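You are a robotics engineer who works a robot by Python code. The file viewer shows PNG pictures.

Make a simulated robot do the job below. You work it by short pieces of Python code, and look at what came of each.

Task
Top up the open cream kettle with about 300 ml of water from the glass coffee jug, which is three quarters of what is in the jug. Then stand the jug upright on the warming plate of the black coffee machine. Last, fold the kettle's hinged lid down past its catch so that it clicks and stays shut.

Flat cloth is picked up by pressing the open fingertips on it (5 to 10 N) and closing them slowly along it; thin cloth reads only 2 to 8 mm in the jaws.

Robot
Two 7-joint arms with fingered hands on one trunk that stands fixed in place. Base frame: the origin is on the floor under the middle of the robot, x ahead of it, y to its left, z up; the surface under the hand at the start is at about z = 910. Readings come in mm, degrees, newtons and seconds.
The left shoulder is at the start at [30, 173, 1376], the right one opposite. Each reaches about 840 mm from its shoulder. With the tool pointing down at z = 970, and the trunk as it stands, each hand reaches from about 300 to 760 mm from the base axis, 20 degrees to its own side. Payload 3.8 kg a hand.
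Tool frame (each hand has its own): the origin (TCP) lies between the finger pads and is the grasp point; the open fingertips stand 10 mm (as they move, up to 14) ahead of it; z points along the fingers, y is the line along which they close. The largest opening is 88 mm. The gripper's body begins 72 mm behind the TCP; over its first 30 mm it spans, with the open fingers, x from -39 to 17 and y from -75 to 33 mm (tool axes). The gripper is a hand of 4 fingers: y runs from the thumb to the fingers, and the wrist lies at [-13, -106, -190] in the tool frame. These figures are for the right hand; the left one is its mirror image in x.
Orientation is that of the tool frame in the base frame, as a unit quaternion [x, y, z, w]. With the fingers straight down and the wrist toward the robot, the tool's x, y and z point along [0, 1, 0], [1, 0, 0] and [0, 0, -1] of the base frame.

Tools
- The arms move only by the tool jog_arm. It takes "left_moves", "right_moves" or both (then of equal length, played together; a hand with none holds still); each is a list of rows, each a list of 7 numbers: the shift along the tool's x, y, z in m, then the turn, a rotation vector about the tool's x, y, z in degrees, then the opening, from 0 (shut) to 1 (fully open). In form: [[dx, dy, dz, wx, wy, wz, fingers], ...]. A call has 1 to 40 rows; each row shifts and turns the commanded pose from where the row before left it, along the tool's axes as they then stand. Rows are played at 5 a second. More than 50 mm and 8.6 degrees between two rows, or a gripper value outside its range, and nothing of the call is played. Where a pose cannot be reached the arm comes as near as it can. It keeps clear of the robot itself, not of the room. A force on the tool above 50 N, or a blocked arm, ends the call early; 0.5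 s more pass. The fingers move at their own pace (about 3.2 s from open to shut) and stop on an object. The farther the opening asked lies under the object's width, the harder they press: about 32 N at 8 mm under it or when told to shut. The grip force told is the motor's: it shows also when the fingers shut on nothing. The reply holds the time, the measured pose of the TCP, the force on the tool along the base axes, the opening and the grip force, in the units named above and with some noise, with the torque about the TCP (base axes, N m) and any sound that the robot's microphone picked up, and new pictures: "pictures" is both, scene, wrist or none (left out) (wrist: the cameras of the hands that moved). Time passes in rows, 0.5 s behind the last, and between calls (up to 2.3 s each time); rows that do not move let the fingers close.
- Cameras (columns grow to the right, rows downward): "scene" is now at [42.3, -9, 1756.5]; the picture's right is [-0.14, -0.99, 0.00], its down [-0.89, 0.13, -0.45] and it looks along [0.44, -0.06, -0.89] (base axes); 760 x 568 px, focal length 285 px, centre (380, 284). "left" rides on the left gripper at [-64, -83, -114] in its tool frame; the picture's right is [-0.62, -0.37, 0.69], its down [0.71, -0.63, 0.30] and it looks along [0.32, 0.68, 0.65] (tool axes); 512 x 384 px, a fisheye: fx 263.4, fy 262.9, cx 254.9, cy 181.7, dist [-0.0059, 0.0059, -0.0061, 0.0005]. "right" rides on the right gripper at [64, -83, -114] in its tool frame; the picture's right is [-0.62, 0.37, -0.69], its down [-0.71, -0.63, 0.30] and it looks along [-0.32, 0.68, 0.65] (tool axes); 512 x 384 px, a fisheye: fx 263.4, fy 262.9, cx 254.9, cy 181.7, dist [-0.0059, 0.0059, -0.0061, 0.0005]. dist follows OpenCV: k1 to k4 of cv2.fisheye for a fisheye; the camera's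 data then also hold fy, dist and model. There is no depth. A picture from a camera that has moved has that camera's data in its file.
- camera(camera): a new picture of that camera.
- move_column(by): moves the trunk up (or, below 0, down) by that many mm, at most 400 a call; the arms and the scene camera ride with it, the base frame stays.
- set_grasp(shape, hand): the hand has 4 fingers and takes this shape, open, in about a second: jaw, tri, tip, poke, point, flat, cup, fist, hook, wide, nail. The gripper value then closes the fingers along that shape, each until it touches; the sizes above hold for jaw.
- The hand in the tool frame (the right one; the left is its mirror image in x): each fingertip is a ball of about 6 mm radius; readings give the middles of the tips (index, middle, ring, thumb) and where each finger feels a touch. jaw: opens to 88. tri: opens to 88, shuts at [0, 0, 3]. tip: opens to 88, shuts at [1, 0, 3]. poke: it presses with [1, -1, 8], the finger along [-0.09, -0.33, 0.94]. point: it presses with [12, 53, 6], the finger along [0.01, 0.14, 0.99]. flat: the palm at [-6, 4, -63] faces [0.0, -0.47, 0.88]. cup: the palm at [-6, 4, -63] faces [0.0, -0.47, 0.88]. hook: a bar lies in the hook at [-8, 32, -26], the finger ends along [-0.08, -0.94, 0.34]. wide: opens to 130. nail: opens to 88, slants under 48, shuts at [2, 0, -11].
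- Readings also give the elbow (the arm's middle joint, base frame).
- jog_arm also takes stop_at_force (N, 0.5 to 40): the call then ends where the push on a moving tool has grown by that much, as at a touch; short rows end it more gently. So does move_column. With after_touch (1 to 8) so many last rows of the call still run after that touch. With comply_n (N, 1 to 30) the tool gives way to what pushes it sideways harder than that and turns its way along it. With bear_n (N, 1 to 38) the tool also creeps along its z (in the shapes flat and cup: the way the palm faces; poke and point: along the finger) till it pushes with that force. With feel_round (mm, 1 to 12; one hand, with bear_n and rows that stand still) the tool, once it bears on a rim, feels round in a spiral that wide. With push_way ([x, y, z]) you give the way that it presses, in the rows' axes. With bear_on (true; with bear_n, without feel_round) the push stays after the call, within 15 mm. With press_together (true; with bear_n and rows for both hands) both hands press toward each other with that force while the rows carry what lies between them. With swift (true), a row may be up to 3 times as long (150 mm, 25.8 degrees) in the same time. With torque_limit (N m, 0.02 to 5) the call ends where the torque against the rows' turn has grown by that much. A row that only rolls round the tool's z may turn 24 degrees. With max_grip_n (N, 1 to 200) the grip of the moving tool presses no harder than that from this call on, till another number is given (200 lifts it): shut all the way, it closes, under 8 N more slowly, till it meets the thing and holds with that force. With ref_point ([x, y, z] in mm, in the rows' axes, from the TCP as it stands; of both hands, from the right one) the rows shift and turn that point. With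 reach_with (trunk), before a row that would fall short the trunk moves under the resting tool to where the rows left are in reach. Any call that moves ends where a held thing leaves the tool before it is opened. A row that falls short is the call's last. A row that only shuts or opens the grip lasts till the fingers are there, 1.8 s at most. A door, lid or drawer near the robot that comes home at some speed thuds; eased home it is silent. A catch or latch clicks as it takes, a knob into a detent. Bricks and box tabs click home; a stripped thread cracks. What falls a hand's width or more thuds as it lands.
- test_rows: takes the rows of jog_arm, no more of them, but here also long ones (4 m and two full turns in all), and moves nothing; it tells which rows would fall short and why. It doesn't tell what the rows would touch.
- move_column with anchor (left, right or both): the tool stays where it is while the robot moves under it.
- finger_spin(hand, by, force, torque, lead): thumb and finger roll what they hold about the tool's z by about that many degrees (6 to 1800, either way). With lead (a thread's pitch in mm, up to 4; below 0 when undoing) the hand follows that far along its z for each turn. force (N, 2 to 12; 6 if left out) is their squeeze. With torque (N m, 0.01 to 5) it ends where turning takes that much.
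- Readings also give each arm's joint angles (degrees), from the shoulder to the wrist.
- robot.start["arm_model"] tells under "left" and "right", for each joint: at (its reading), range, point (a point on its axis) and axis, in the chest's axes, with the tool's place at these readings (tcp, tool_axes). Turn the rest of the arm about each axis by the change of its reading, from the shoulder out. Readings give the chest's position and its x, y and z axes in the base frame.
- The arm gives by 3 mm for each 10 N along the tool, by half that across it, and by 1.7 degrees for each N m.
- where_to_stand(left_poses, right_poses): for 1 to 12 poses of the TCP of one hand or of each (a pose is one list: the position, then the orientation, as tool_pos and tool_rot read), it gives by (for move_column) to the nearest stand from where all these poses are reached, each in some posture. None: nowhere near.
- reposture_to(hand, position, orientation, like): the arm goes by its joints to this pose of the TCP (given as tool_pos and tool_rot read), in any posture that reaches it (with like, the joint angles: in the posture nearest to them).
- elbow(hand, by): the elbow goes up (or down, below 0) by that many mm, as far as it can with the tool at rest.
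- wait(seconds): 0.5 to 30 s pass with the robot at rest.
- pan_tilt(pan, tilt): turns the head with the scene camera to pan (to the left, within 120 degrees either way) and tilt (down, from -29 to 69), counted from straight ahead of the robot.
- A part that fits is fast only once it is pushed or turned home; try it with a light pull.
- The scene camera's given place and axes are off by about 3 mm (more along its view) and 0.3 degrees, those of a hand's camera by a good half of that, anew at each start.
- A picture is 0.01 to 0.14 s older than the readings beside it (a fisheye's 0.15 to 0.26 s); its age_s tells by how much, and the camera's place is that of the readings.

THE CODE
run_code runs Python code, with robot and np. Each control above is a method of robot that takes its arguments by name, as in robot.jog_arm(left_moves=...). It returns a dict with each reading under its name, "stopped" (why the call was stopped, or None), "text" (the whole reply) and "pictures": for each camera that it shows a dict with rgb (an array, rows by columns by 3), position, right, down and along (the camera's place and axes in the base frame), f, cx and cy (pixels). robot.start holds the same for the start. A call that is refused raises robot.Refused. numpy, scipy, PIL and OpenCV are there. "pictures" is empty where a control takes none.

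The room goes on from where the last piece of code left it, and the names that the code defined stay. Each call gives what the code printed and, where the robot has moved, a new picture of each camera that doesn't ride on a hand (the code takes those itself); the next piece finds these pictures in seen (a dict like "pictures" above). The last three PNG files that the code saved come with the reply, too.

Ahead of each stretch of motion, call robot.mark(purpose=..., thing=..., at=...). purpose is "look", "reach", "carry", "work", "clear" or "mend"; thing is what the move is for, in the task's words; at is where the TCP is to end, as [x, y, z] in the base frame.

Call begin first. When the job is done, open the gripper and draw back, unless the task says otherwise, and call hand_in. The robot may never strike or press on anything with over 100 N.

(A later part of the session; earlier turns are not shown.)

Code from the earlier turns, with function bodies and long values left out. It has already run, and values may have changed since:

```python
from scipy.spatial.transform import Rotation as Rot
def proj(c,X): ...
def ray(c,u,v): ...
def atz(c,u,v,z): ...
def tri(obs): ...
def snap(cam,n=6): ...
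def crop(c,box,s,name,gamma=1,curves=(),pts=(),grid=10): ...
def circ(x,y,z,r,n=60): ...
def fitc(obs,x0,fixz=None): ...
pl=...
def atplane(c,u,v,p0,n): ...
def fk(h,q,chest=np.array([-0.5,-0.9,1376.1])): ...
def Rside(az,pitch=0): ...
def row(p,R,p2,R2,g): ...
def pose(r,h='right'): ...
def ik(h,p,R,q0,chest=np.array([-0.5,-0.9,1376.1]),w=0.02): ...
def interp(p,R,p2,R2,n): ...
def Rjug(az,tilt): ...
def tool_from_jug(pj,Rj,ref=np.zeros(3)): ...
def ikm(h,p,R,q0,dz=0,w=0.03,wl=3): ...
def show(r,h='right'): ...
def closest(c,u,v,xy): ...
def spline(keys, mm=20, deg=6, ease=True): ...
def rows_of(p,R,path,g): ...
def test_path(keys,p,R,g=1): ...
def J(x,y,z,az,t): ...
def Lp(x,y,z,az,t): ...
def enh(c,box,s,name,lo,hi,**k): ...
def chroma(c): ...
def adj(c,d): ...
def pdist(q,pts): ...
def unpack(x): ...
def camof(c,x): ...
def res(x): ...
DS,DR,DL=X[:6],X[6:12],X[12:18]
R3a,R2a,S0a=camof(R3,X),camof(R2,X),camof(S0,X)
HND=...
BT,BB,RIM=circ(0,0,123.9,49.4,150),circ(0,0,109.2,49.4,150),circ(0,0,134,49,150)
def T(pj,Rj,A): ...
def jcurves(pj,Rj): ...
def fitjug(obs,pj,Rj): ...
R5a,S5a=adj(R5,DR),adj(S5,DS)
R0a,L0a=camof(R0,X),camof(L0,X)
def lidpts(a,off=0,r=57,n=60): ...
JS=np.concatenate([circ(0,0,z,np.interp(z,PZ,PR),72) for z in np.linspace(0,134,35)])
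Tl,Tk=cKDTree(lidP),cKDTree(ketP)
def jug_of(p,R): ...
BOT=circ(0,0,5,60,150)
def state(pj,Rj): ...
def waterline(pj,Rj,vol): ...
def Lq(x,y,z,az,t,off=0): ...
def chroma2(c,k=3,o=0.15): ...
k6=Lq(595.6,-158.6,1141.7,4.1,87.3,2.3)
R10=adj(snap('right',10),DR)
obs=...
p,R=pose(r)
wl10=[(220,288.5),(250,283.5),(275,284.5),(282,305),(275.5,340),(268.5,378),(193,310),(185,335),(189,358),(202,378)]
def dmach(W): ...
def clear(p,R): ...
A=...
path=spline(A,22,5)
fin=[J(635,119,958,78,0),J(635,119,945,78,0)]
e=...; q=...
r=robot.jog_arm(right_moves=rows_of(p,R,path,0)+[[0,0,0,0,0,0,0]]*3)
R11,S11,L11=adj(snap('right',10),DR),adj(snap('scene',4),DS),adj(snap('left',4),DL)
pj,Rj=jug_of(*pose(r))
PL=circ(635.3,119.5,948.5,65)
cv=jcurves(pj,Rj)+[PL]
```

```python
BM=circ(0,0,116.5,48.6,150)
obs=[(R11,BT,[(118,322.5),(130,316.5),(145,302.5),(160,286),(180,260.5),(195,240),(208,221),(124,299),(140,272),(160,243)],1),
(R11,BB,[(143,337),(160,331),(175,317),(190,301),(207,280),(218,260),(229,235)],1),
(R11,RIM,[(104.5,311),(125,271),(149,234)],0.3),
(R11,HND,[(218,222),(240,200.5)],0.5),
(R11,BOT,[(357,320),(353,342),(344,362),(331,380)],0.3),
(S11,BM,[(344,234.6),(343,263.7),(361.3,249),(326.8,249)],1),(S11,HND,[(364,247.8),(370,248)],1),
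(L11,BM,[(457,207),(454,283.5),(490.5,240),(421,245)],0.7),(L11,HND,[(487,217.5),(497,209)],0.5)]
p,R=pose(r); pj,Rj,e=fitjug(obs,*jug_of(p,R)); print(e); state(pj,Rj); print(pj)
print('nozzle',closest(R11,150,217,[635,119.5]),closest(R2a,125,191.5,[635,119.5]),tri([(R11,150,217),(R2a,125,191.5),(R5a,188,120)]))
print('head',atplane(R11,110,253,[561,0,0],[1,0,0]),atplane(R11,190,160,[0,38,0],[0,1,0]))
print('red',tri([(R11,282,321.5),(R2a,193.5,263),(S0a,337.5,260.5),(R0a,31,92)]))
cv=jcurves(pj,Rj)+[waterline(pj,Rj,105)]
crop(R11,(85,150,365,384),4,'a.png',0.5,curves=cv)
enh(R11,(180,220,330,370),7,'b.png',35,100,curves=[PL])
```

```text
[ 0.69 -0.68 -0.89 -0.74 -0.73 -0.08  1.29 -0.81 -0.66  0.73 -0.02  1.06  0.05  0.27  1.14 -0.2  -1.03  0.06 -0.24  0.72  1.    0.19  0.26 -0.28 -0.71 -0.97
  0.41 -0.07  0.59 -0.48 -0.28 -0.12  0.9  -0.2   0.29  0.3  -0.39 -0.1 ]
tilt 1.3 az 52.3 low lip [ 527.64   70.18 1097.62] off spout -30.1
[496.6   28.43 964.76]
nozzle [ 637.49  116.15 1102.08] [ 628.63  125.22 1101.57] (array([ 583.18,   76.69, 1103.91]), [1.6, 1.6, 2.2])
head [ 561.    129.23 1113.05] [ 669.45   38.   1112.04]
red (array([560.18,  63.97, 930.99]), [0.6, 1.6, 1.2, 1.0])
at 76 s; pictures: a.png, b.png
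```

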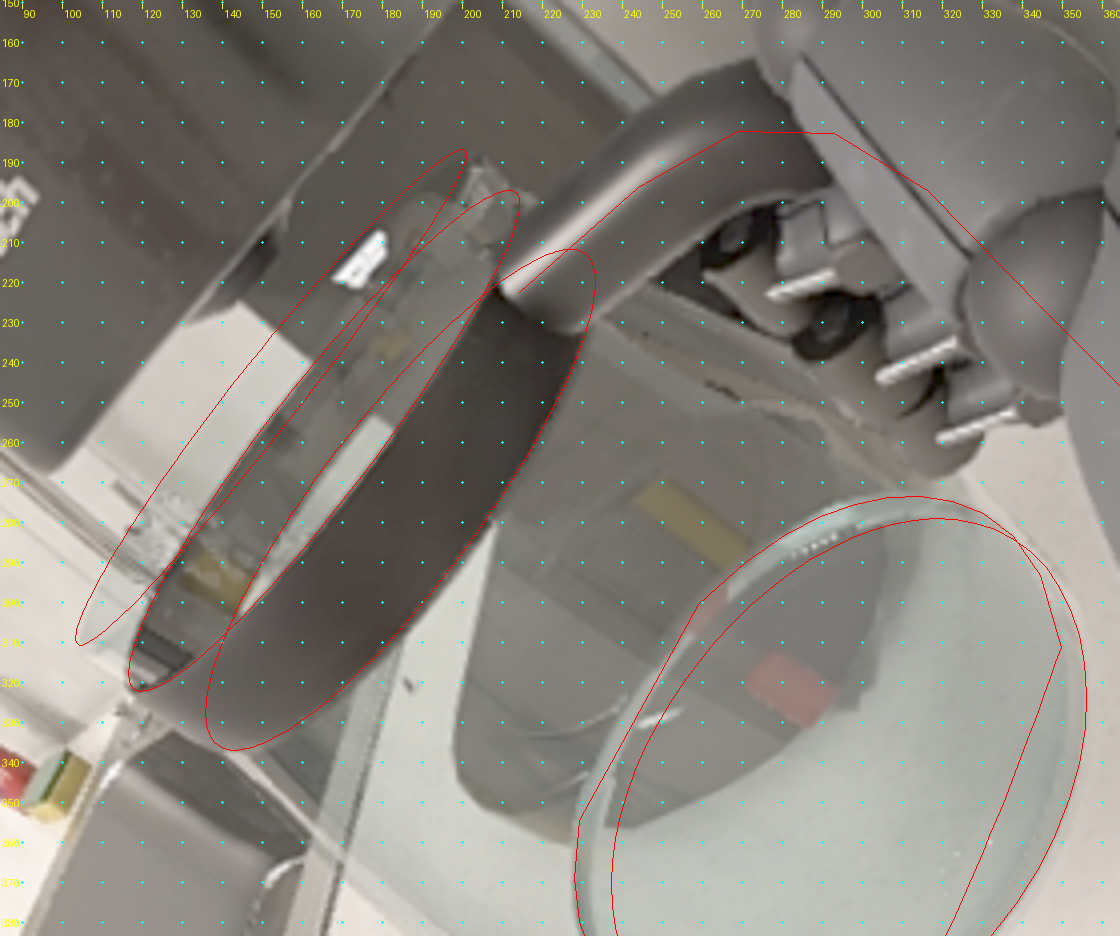

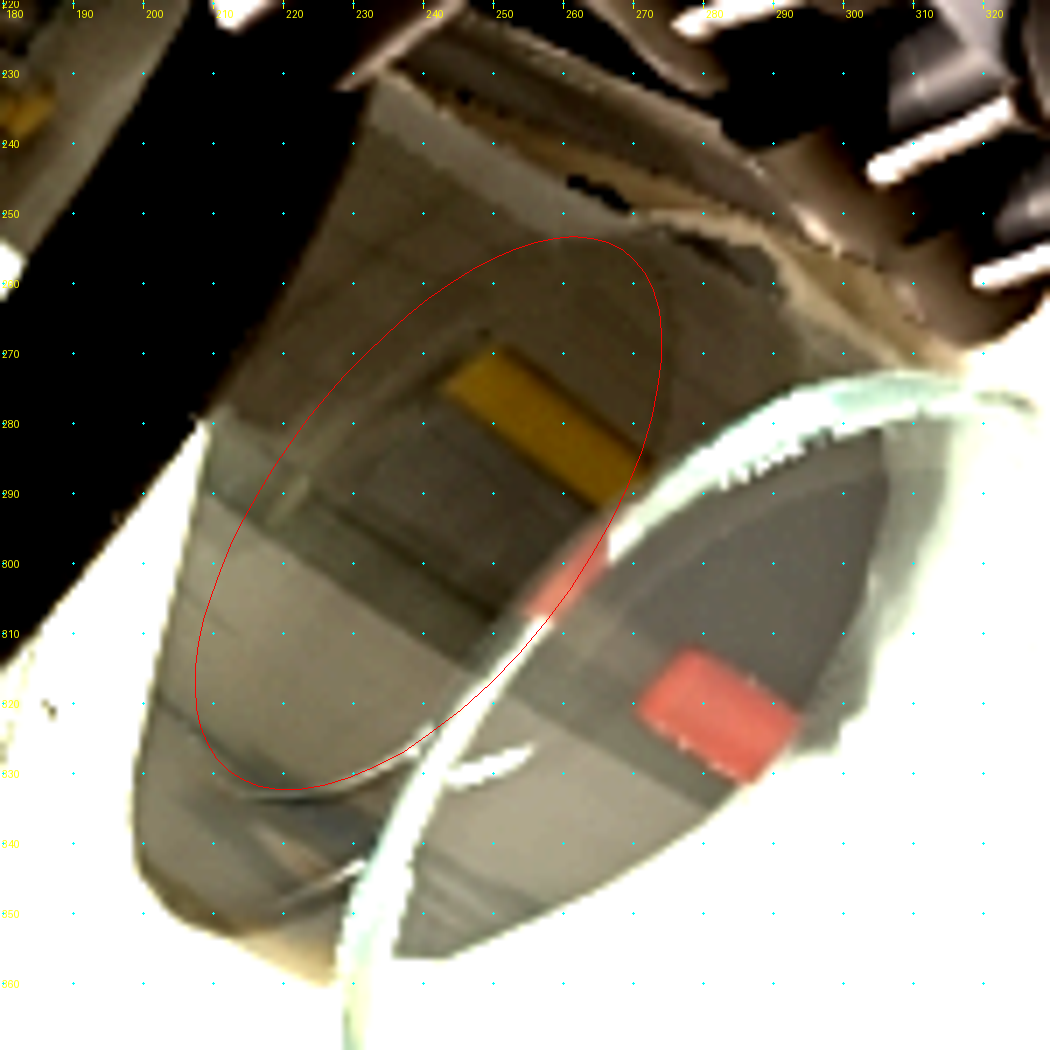

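```python
RJT=Rj.T@R; pJT=Rj.T@(p-pj)
path=spline([(p,R),J(535,54,959,81,0),J(635,119,958,79,0)],12,3); print(len(path))
robot.mark(purpose='carry',thing='glass coffee jug onto the warming plate',at=[float(v) for v in J(635,119,949,79,0)[0]])
r=robot.jog_arm(right_moves=rows_of(p,R,path,0)); show(r)
R12,S12,L12=adj(snap('right',6),DR),adj(snap('scene',4),DS),adj(snap('left',4),DL)
pj,Rj=jug_of(*pose(r)); state(pj,Rj); print(pj)
cv=jcurves(pj,Rj)+[PL]
crop(R12,(85,110,395,384),4,'a.png',0.5,curves=cv)
crop(S12,(285,185,400,280),11,'b.png',0.6,curves=cv[3:],grid=5)
crop(L12,(325,130,492,300),7,'c.png',0.6,curves=cv[3:])
```

```text
16
{'stopped': None, 't': 80.1, 'right_tool_pos': [644.2, 74.1, 1059.9], 'right_tool_rot': [0.576, 0.312, 0.664, -0.361], 'right_force': [0.2, -0.3, -4.4], 'right_ft_torque': [-0.15, -0.03, -0.03], 'right_opening': 0.1, 'right_grip_force': 32.0, 'right_shape': 'hook', 'right_fingertips': [[6.1, -6.4, -51.9], [-9.2, -5.5, -57.1], [-23.1, -5.1, -58.2], [40.7, 41.0, -34.9]], 'right_touch': [[8.3, 14.9, -51.0], [-8.9, -1.7, -56.6], [-24.4, 14.8, -55.9], [19.0, 4.3, -53.7]], 'right_joint angles': [6.9, 103.9, 14.6, 61.2, -32.1, -69.8, 71.6], 'right_elbow': [332.2, -161.9, 1259.8], "right joints allow a turn about the tool's z of": [130.0, -20.0], 'trunk travel left (down, up)': [-383.0, 207.0], 'chest position': [0.6, 0.6, 1373.3], 'head pan, tilt': [-8.2, 63.5]}
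tilt 0.3 az -123.3 low lip [ 609.43   78.27 1092.83] off spout 157.6
[637.09 119.43 959.05]
at 80 s; pictures: scene, a.png, b.png, c.png
```

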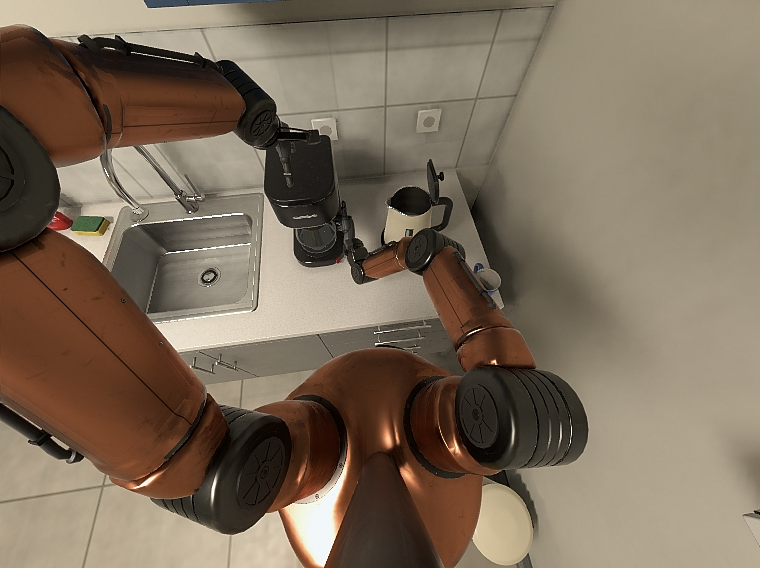

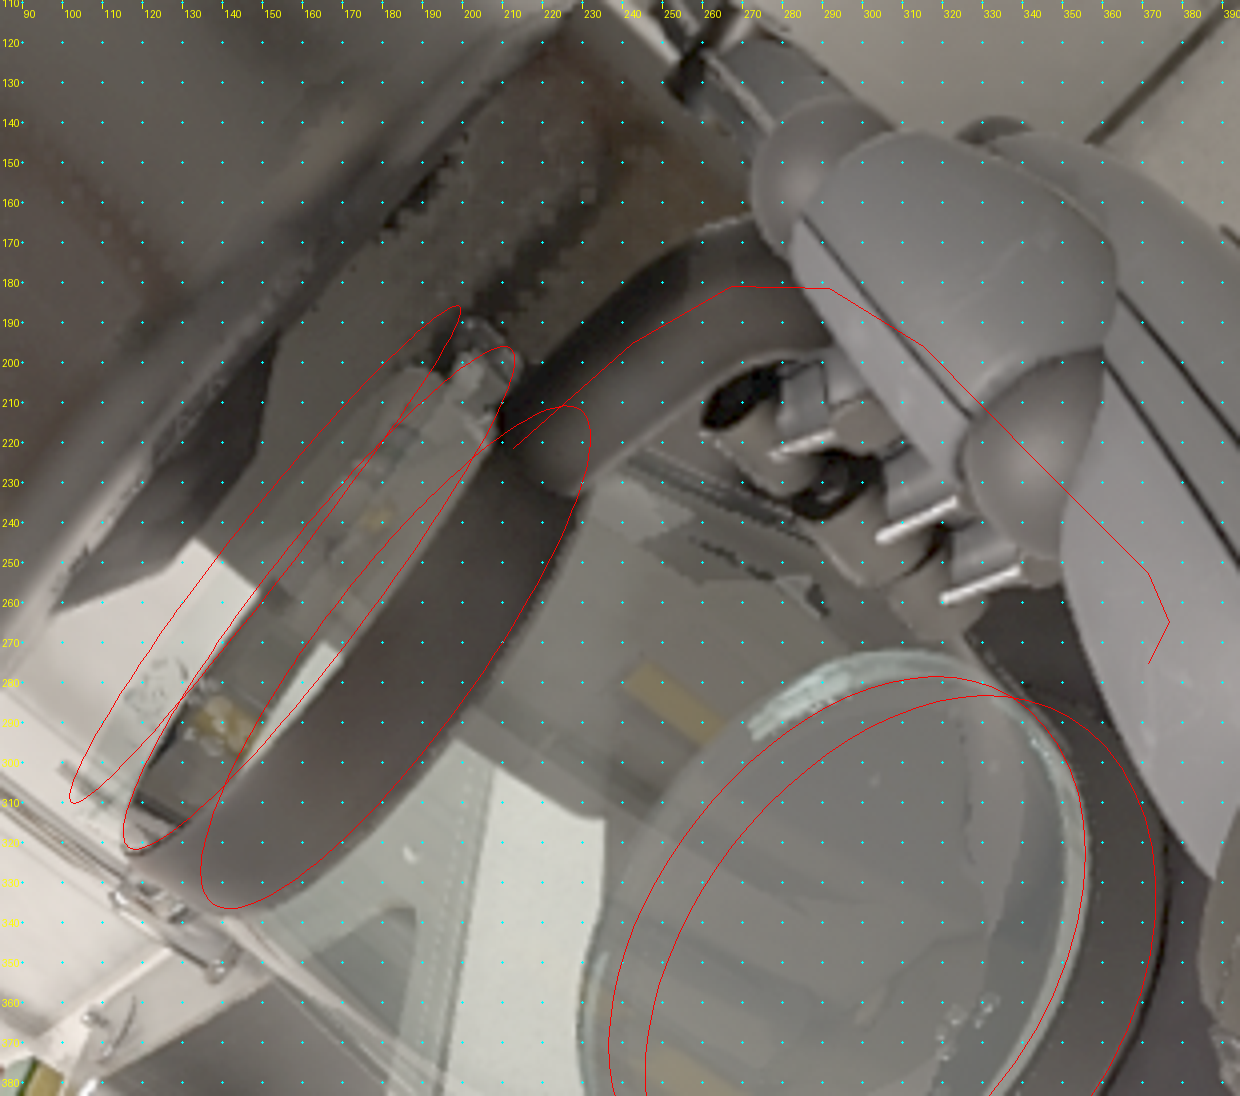

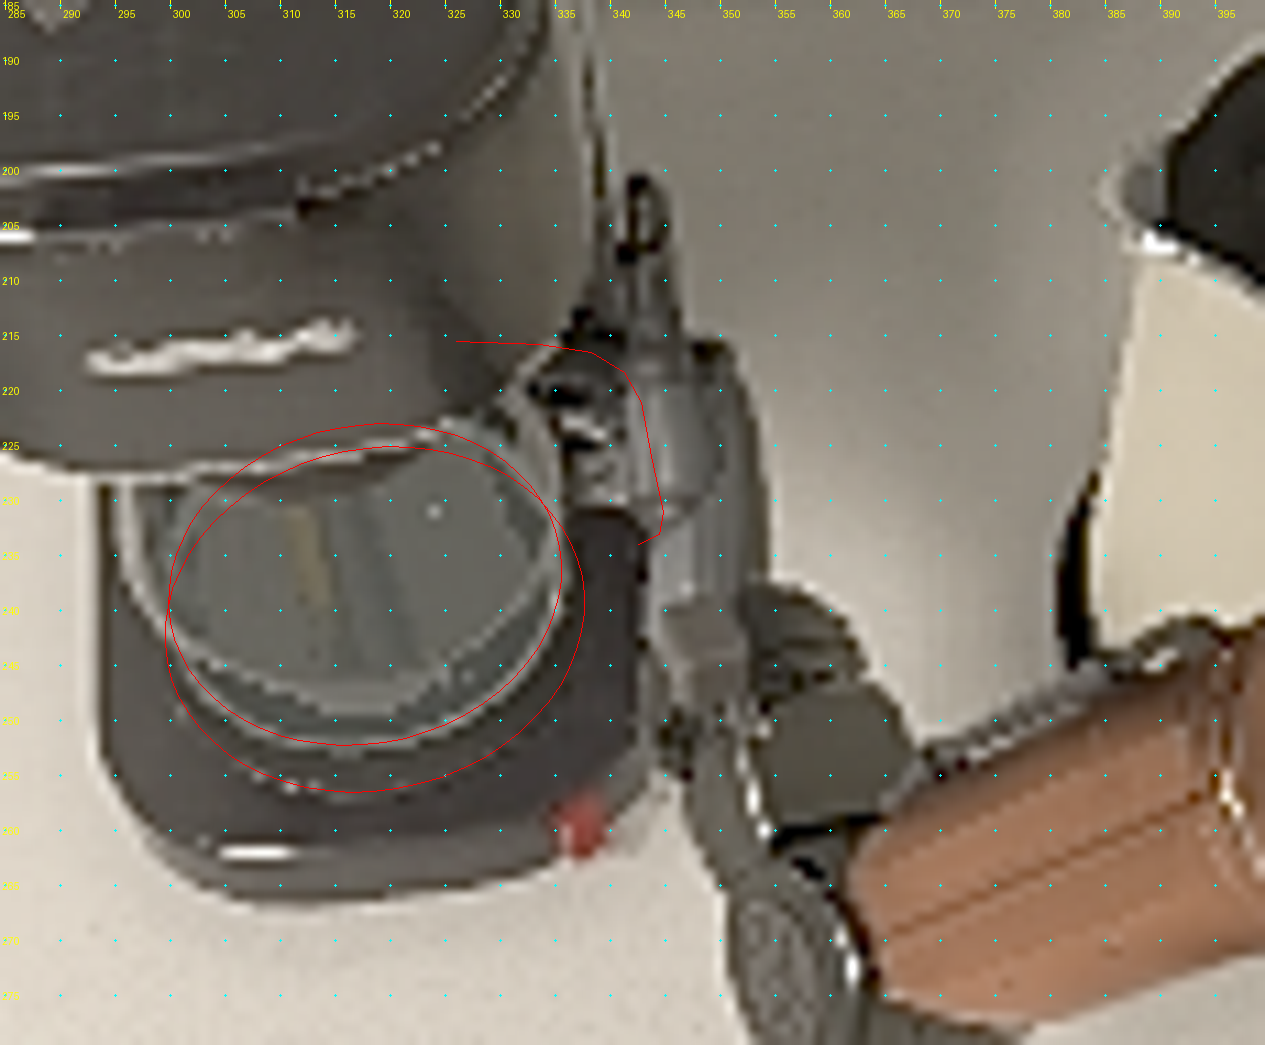

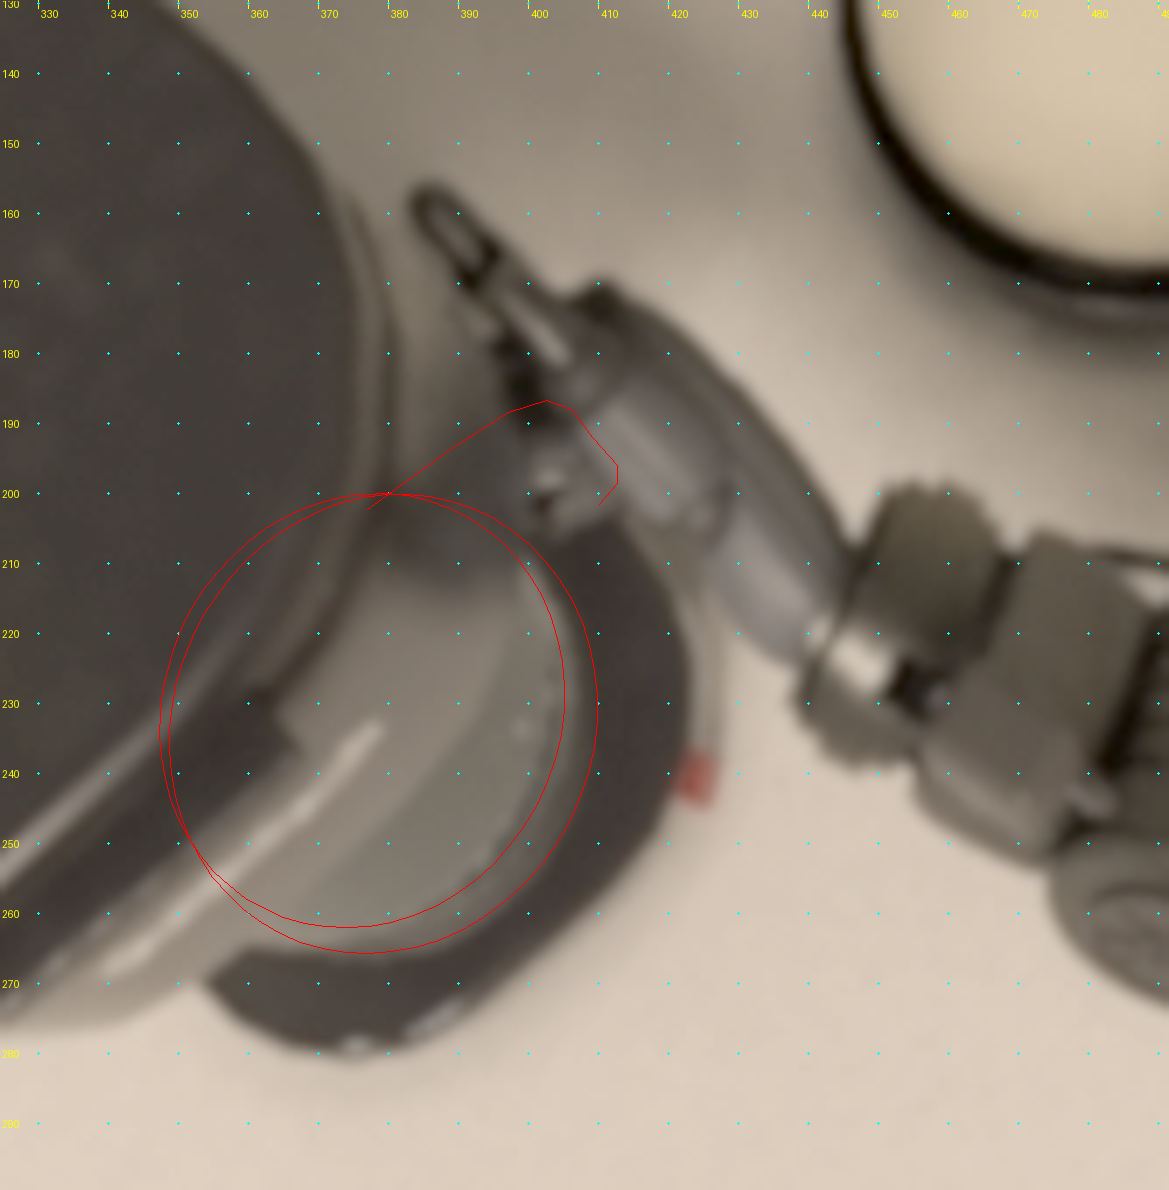

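```python
p,R=pose(r)
path=[(p+np.array([-min(k,4)*0.5,-min(k,4)*0.2,-1.3*k]),R) for k in range(1,15)]
r=robot.jog_arm(right_moves=rows_of(p,R,path,0),stop_at_force=4.5); show(r)
r=robot.wait(seconds=0.8); show(r)
pj,Rj=jug_of(*pose(r)); state(pj,Rj); print(pj)
p,R=pose(r); print((T(pj,Rj,HND)-p)@R, 'jug axis in tool',(T(pj,Rj,[[0,0,z] for z in(70,90,110)])-p)@R)
```

```text
{'stopped': "stopped in row 10 (right hand): the force on the tool changed by as much as was asked; the commanded pose now lies on the row's line, as far along as the tool got", 't': 82.6, 'right_tool_pos': [640.8, 73.8, 1050.7], 'right_tool_rot': [0.577, 0.312, 0.663, -0.361], 'right_force': [0.4, -0.2, -2.6], 'right_ft_torque': [-0.21, -0.09, 0.0], 'right_opening': 0.1, 'right_grip_force': 31.9, 'right_shape': 'hook', 'right_fingertips': [[6.1, -6.4, -51.9], [-9.2, -5.5, -57.1], [-23.1, -5.1, -58.2], [42.3, 41.3, -35.2]], 'right_touch': [[8.6, 15.0, -50.4], [-9.1, -1.9, -56.8], [-23.9, 13.4, -55.3], [19.3, 4.0, -54.3]], 'right_joint angles': [7.1, 105.1, 14.2, 60.0, -32.5, -69.9, 72.0], 'right_elbow': [329.0, -160.3, 1253.4], "right joints allow a turn about the tool's z of": [130.0, -20.0], 'trunk travel left (down, up)': [-380.0, 210.0], 'chest position': [0.1, 0.4, 1373.3], 'head pan, tilt': [-8.2, 63.5], 'stopped in row 10 (right hand)': "the force on the tool changed by as much as was asked; the commanded pose now lies on the row's line, as far along as the tool got"}
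{'stopped': None, 't': 83.4, 'right_tool_pos': [640.8, 73.8, 1050.7], 'right_tool_rot': [0.577, 0.312, 0.663, -0.361], 'right_force': [0.1, -0.8, -1.3], 'right_mean force': [-0.06, -0.38, -1.81], 'right_ft_torque': [-0.19, -0.03, -0.01], 'right_opening': 0.1, 'right_grip_force': 32.0, 'right_shape': 'hook', 'right_fingertips': [[6.1, -6.4, -51.9], [-9.2, -5.5, -57.1], [-23.1, -5.1, -58.2], [42.3, 41.3, -35.2]], 'right_touch': [[7.9, 15.5, -51.1], [-9.5, -2.0, -57.3], [-24.1, 14.2, -54.7], [19.0, 3.7, -53.5]], 'right_joint angles': [7.1, 105.1, 14.2, 59.9, -32.5, -69.9, 72.0], 'right_elbow': [329.0, -160.3, 1253.4], 'trunk travel left (down, up)': [-380.0, 210.0], 'chest position': [0.2, 0.4, 1373.3], 'head pan, tilt': [-8.2, 63.5]}
tilt 0.1 az -88.9 low lip [ 633.37   69.68 1083.69] off spout -167.9
[633.44 119.   949.8 ]
[[ 19.16 -13.04  -7.3 ]
 [ 22.41  -4.41 -28.37]
 [ 21.63   0.85 -41.58]
 [ 15.03   3.87 -49.98]
 [  2.56   5.09 -54.71]
 [-21.17   5.24 -58.29]
 [-46.82   5.58 -62.6 ]
 [-58.04   4.66 -61.82]
 [-64.36   2.11 -56.34]] jug axis in tool [[-35.39 -30.61  29.1 ]
 [-15.58 -30.64  31.85]
 [  4.22 -30.68  34.61]]
at 83 s; pictures: scene
```

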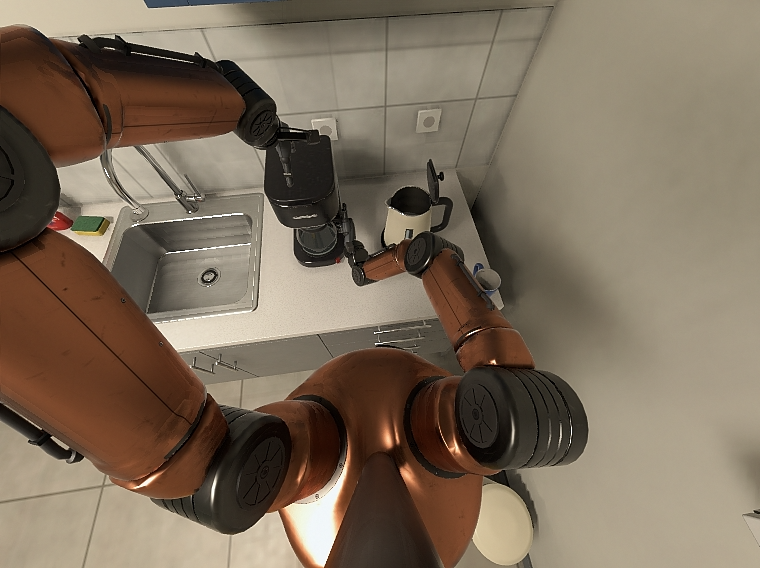

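```python
p,R=pose(r)
robot.mark(purpose='clear',thing='glass coffee jug',at=[float(v) for v in p+[0,0,-2]])
dn=lambda mm,g:[float(v) for v in R.T@[0,0,-mm/1000]]+[0,0,0,g]
rows=[dn(0.7,0),dn(0.6,0)]+[dn(0.06,float(g)) for g in np.linspace(0.08,1,14)]+[[0,0,0,0,0,0,1]]*4
r=robot.jog_arm(right_moves=rows); show(r)
R13,S13,L13=adj(snap('right',6),DR),adj(snap('scene',4),DS),adj(snap('left',4),DL)
pjP,RjP=pj.copy(),Rj.copy()
cv=jcurves(pjP,RjP)+[PL]
crop(R13,(85,110,395,384),4,'a.png',0.5,curves=cv)
crop(S13,(285,185,400,280),11,'b.png',0.6,curves=cv[3:],grid=5)
crop(L13,(325,130,492,300),7,'c.png',0.6,curves=cv[3:])
```

```text
{'stopped': None, 't': 87.8, 'right_tool_pos': [640.5, 73.0, 1049.4], 'right_tool_rot': [0.577, 0.312, 0.663, -0.361], 'right_force': [0.4, -0.8, 0.0], 'right_mean force': [-0.02, -0.36, -0.04], 'right_ft_torque': [-0.03, -0.03, 0.0], 'right_opening': 40.0, 'right_grip_force': 0.0, 'right_shape': 'hook', 'right_fingertips': [[5.9, 27.6, -14.4], [-9.3, 30.9, -8.5], [-23.0, 25.5, -13.4], [41.1, 40.7, -35.0]], 'right_joint angles': [7.1, 105.6, 14.1, 59.3, -32.7, -69.9, 72.3], 'right_elbow': [330.1, -161.0, 1249.1], "right joints allow a turn about the tool's z of": [130.0, -20.0], 'trunk travel left (down, up)': [-380.0, 210.0], 'chest position': [-0.0, 0.4, 1373.3], 'head pan, tilt': [-8.2, 63.5]}
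at 88 s; pictures: scene, a.png, b.png, c.png
```

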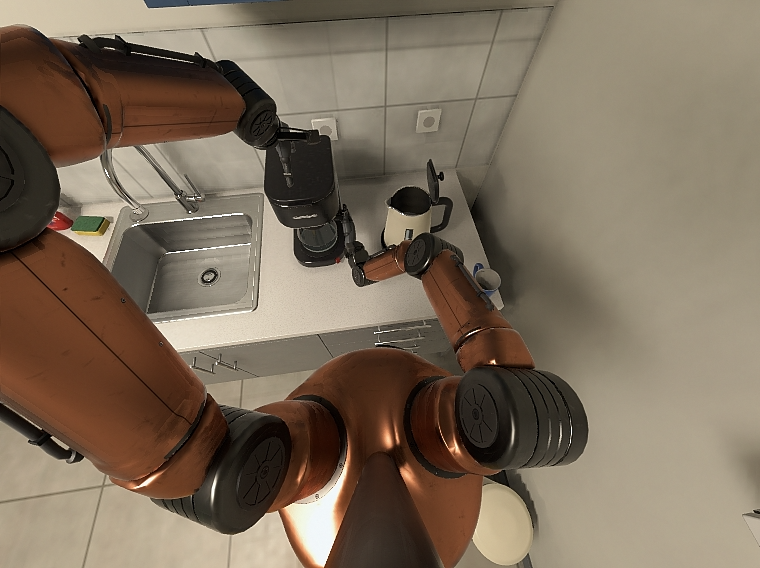

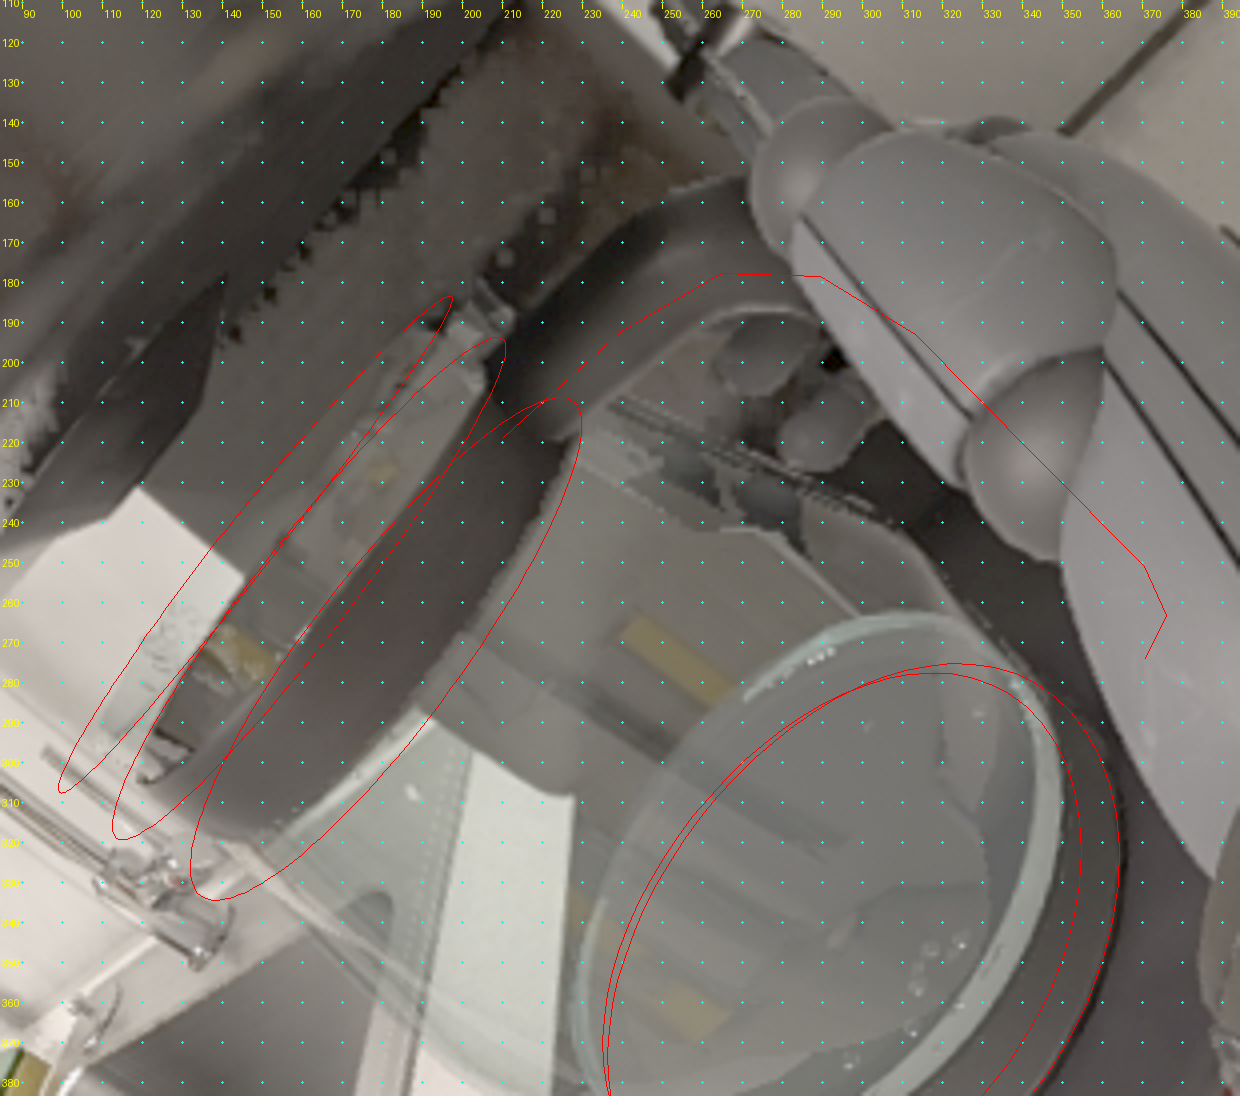

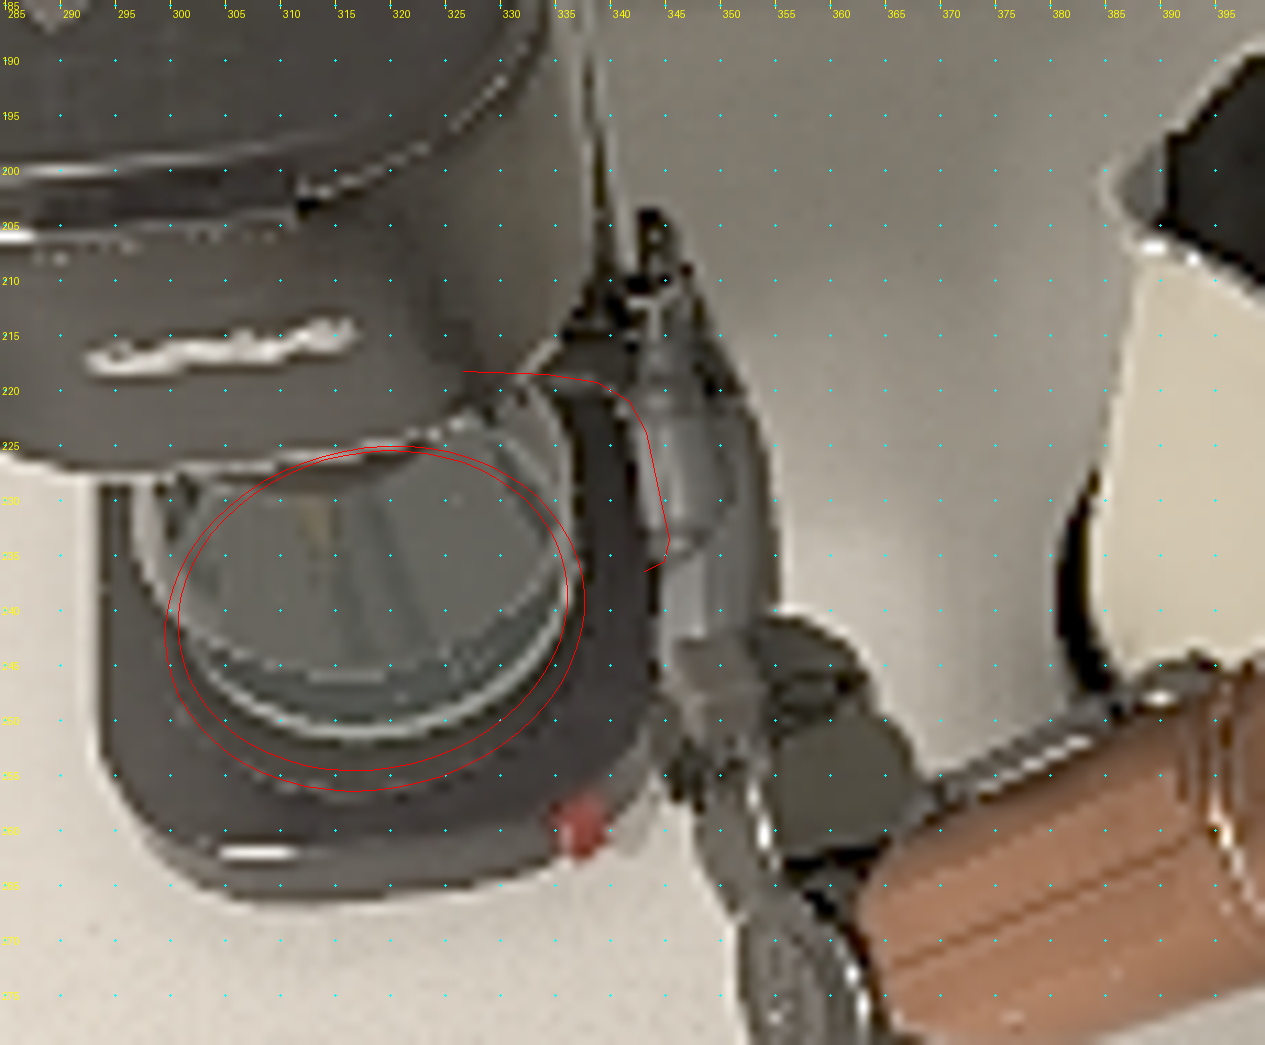

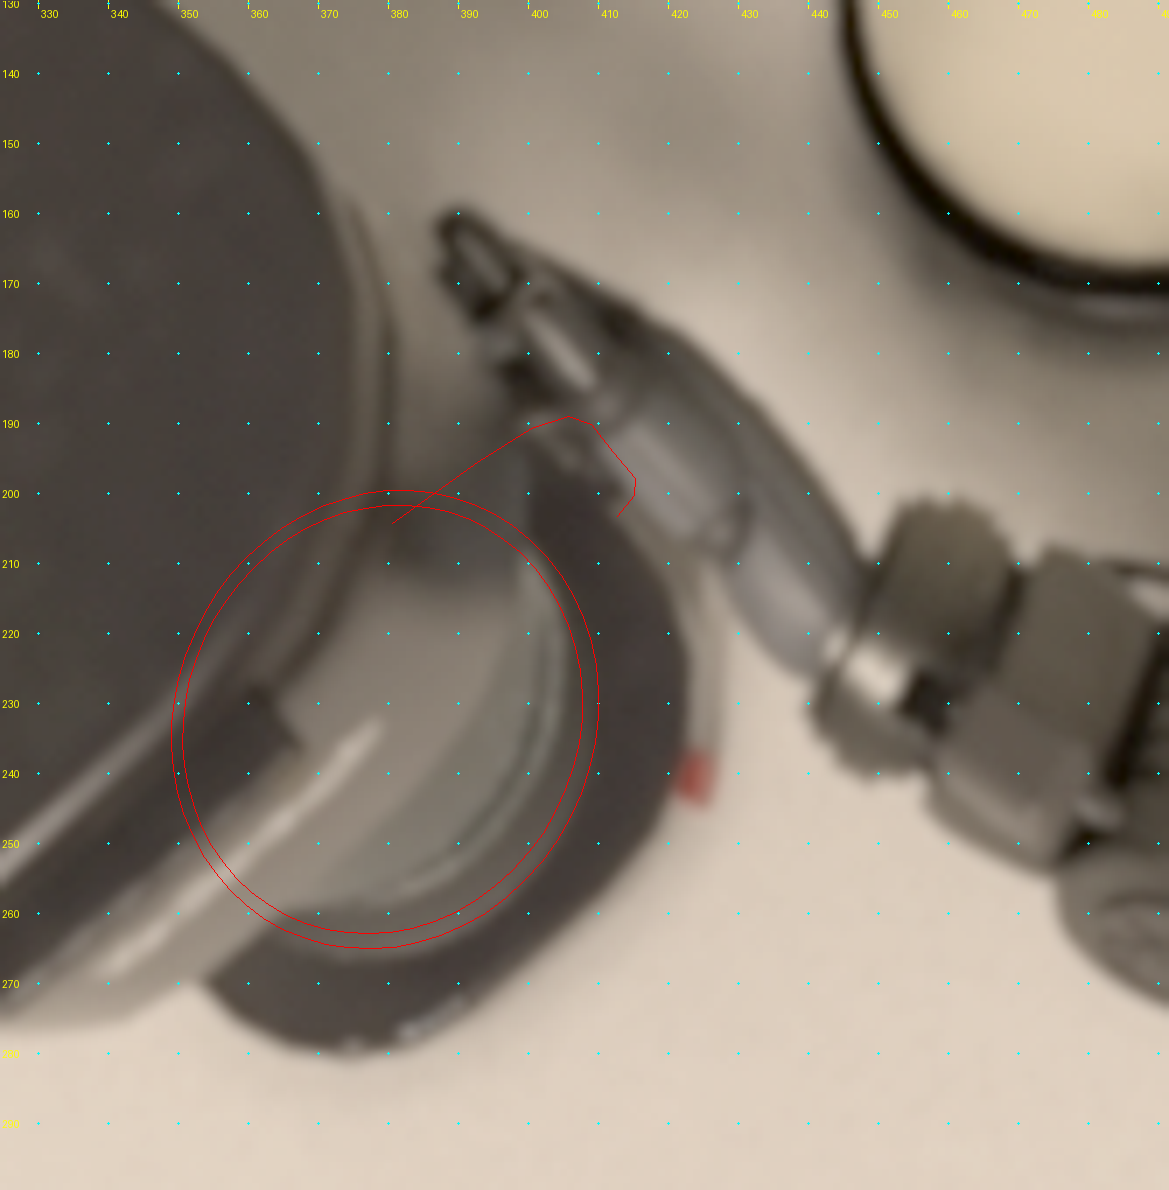

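```python
R13=adj(snap('right',16),DR)
obs=[(R13,BT,[(120,305.5),(130,300),(145,287),(160,271),(180,246),(195,226),(126,286),(145,255)],1),
(R13,BB,[(142,319.5),(155,316),(170,304),(188,286),(205,263),(218,241),(227,221)],1),
(R13,RIM,[(108,294),(133,244)],0.3),
(R13,HND,[(217,207),(240,187)],0.5),
(R13,BOT,[(350,305),(348,325),(341,344),(328,364),(310,383)],0.5),
(S13,BOT,[(316.5,252),(330,247.5),(303,246.5)],1),(L13,BOT,[(404.5,228),(398,246),(380,259)],0.5)]
p,R=pose(r); pj,Rj,e=fitjug(obs,pjP+[10,0,0],RjP); print(e); state(pj,Rj); print(pj,Rot.from_matrix(Rj).as_euler('ZYX',degrees=True))
print((T(pj,Rj,HND)-p)@R, 'jug axis in tool',(T(pj,Rj,[[0,0,z] for z in(70,90,110)])-p)@R)
print('plate',fitc([(R13,[(353,289),(362,304),(365,323),(361,347),(351,369),(341,383)]),(R11,[(219,333),(240,324),(275,272)]),(S0a,pl[0][1]),(R0a,pl[1][1])],[635,119,949,65]))
cv=jcurves(pj,Rj)+[PL]
crop(R13,(85,150,395,384),4,'a.png',0.5,curves=cv)
enh(R13,(200,180,380,384),6,'b.png',0,100)
print(R.T@[-1,0,0])
```

```text
[ 0.16 -1.15 -0.44  0.01 -0.02  0.46 -0.7  -0.07 -0.59  0.46  0.44  1.14  0.49 -0.43 -1.17 -0.19  1.14 -0.07  0.11  0.4   0.09 -0.31 -0.71 -0.24  0.48  0.51
  0.58  0.49  0.57  0.85]
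tilt 0.6 az -140.0 low lip [ 607.25   86.83 1083.53] off spout 142.3
[645.75 119.34 950.04] [77.64 -0.47 -0.36]
[[ 19.53  -4.69  -0.72]
 [ 22.67   3.42 -22.02]
 [ 21.82   8.37 -35.34]
 [ 15.17  11.24 -43.76]
 [  2.68  12.44 -48.42]
 [-21.08  12.69 -51.81]
 [-46.76  13.13 -55.93]
 [-57.98  12.31 -55.04]
 [-64.27   9.94 -49.44]] jug axis in tool [[-34.86 -20.97  36.51]
 [-15.03 -21.09  39.11]
 [  4.8  -21.21  41.7 ]]
plate (array([636.67, 119.29, 947.49,  65.1 ]), array([1.2, 0.2, 0.2, 0.2, 0.6, 0.9, 1.3, 0.9, 0.5, 0.3, 0.1, 0. , 0. , 0.1, 0.1, 1.3, 0.3, 0. , 0.2, 0.4, 1.3]))
[ 0.07 -0.84 -0.54]
at 88 s; pictures: a.png, b.png
```

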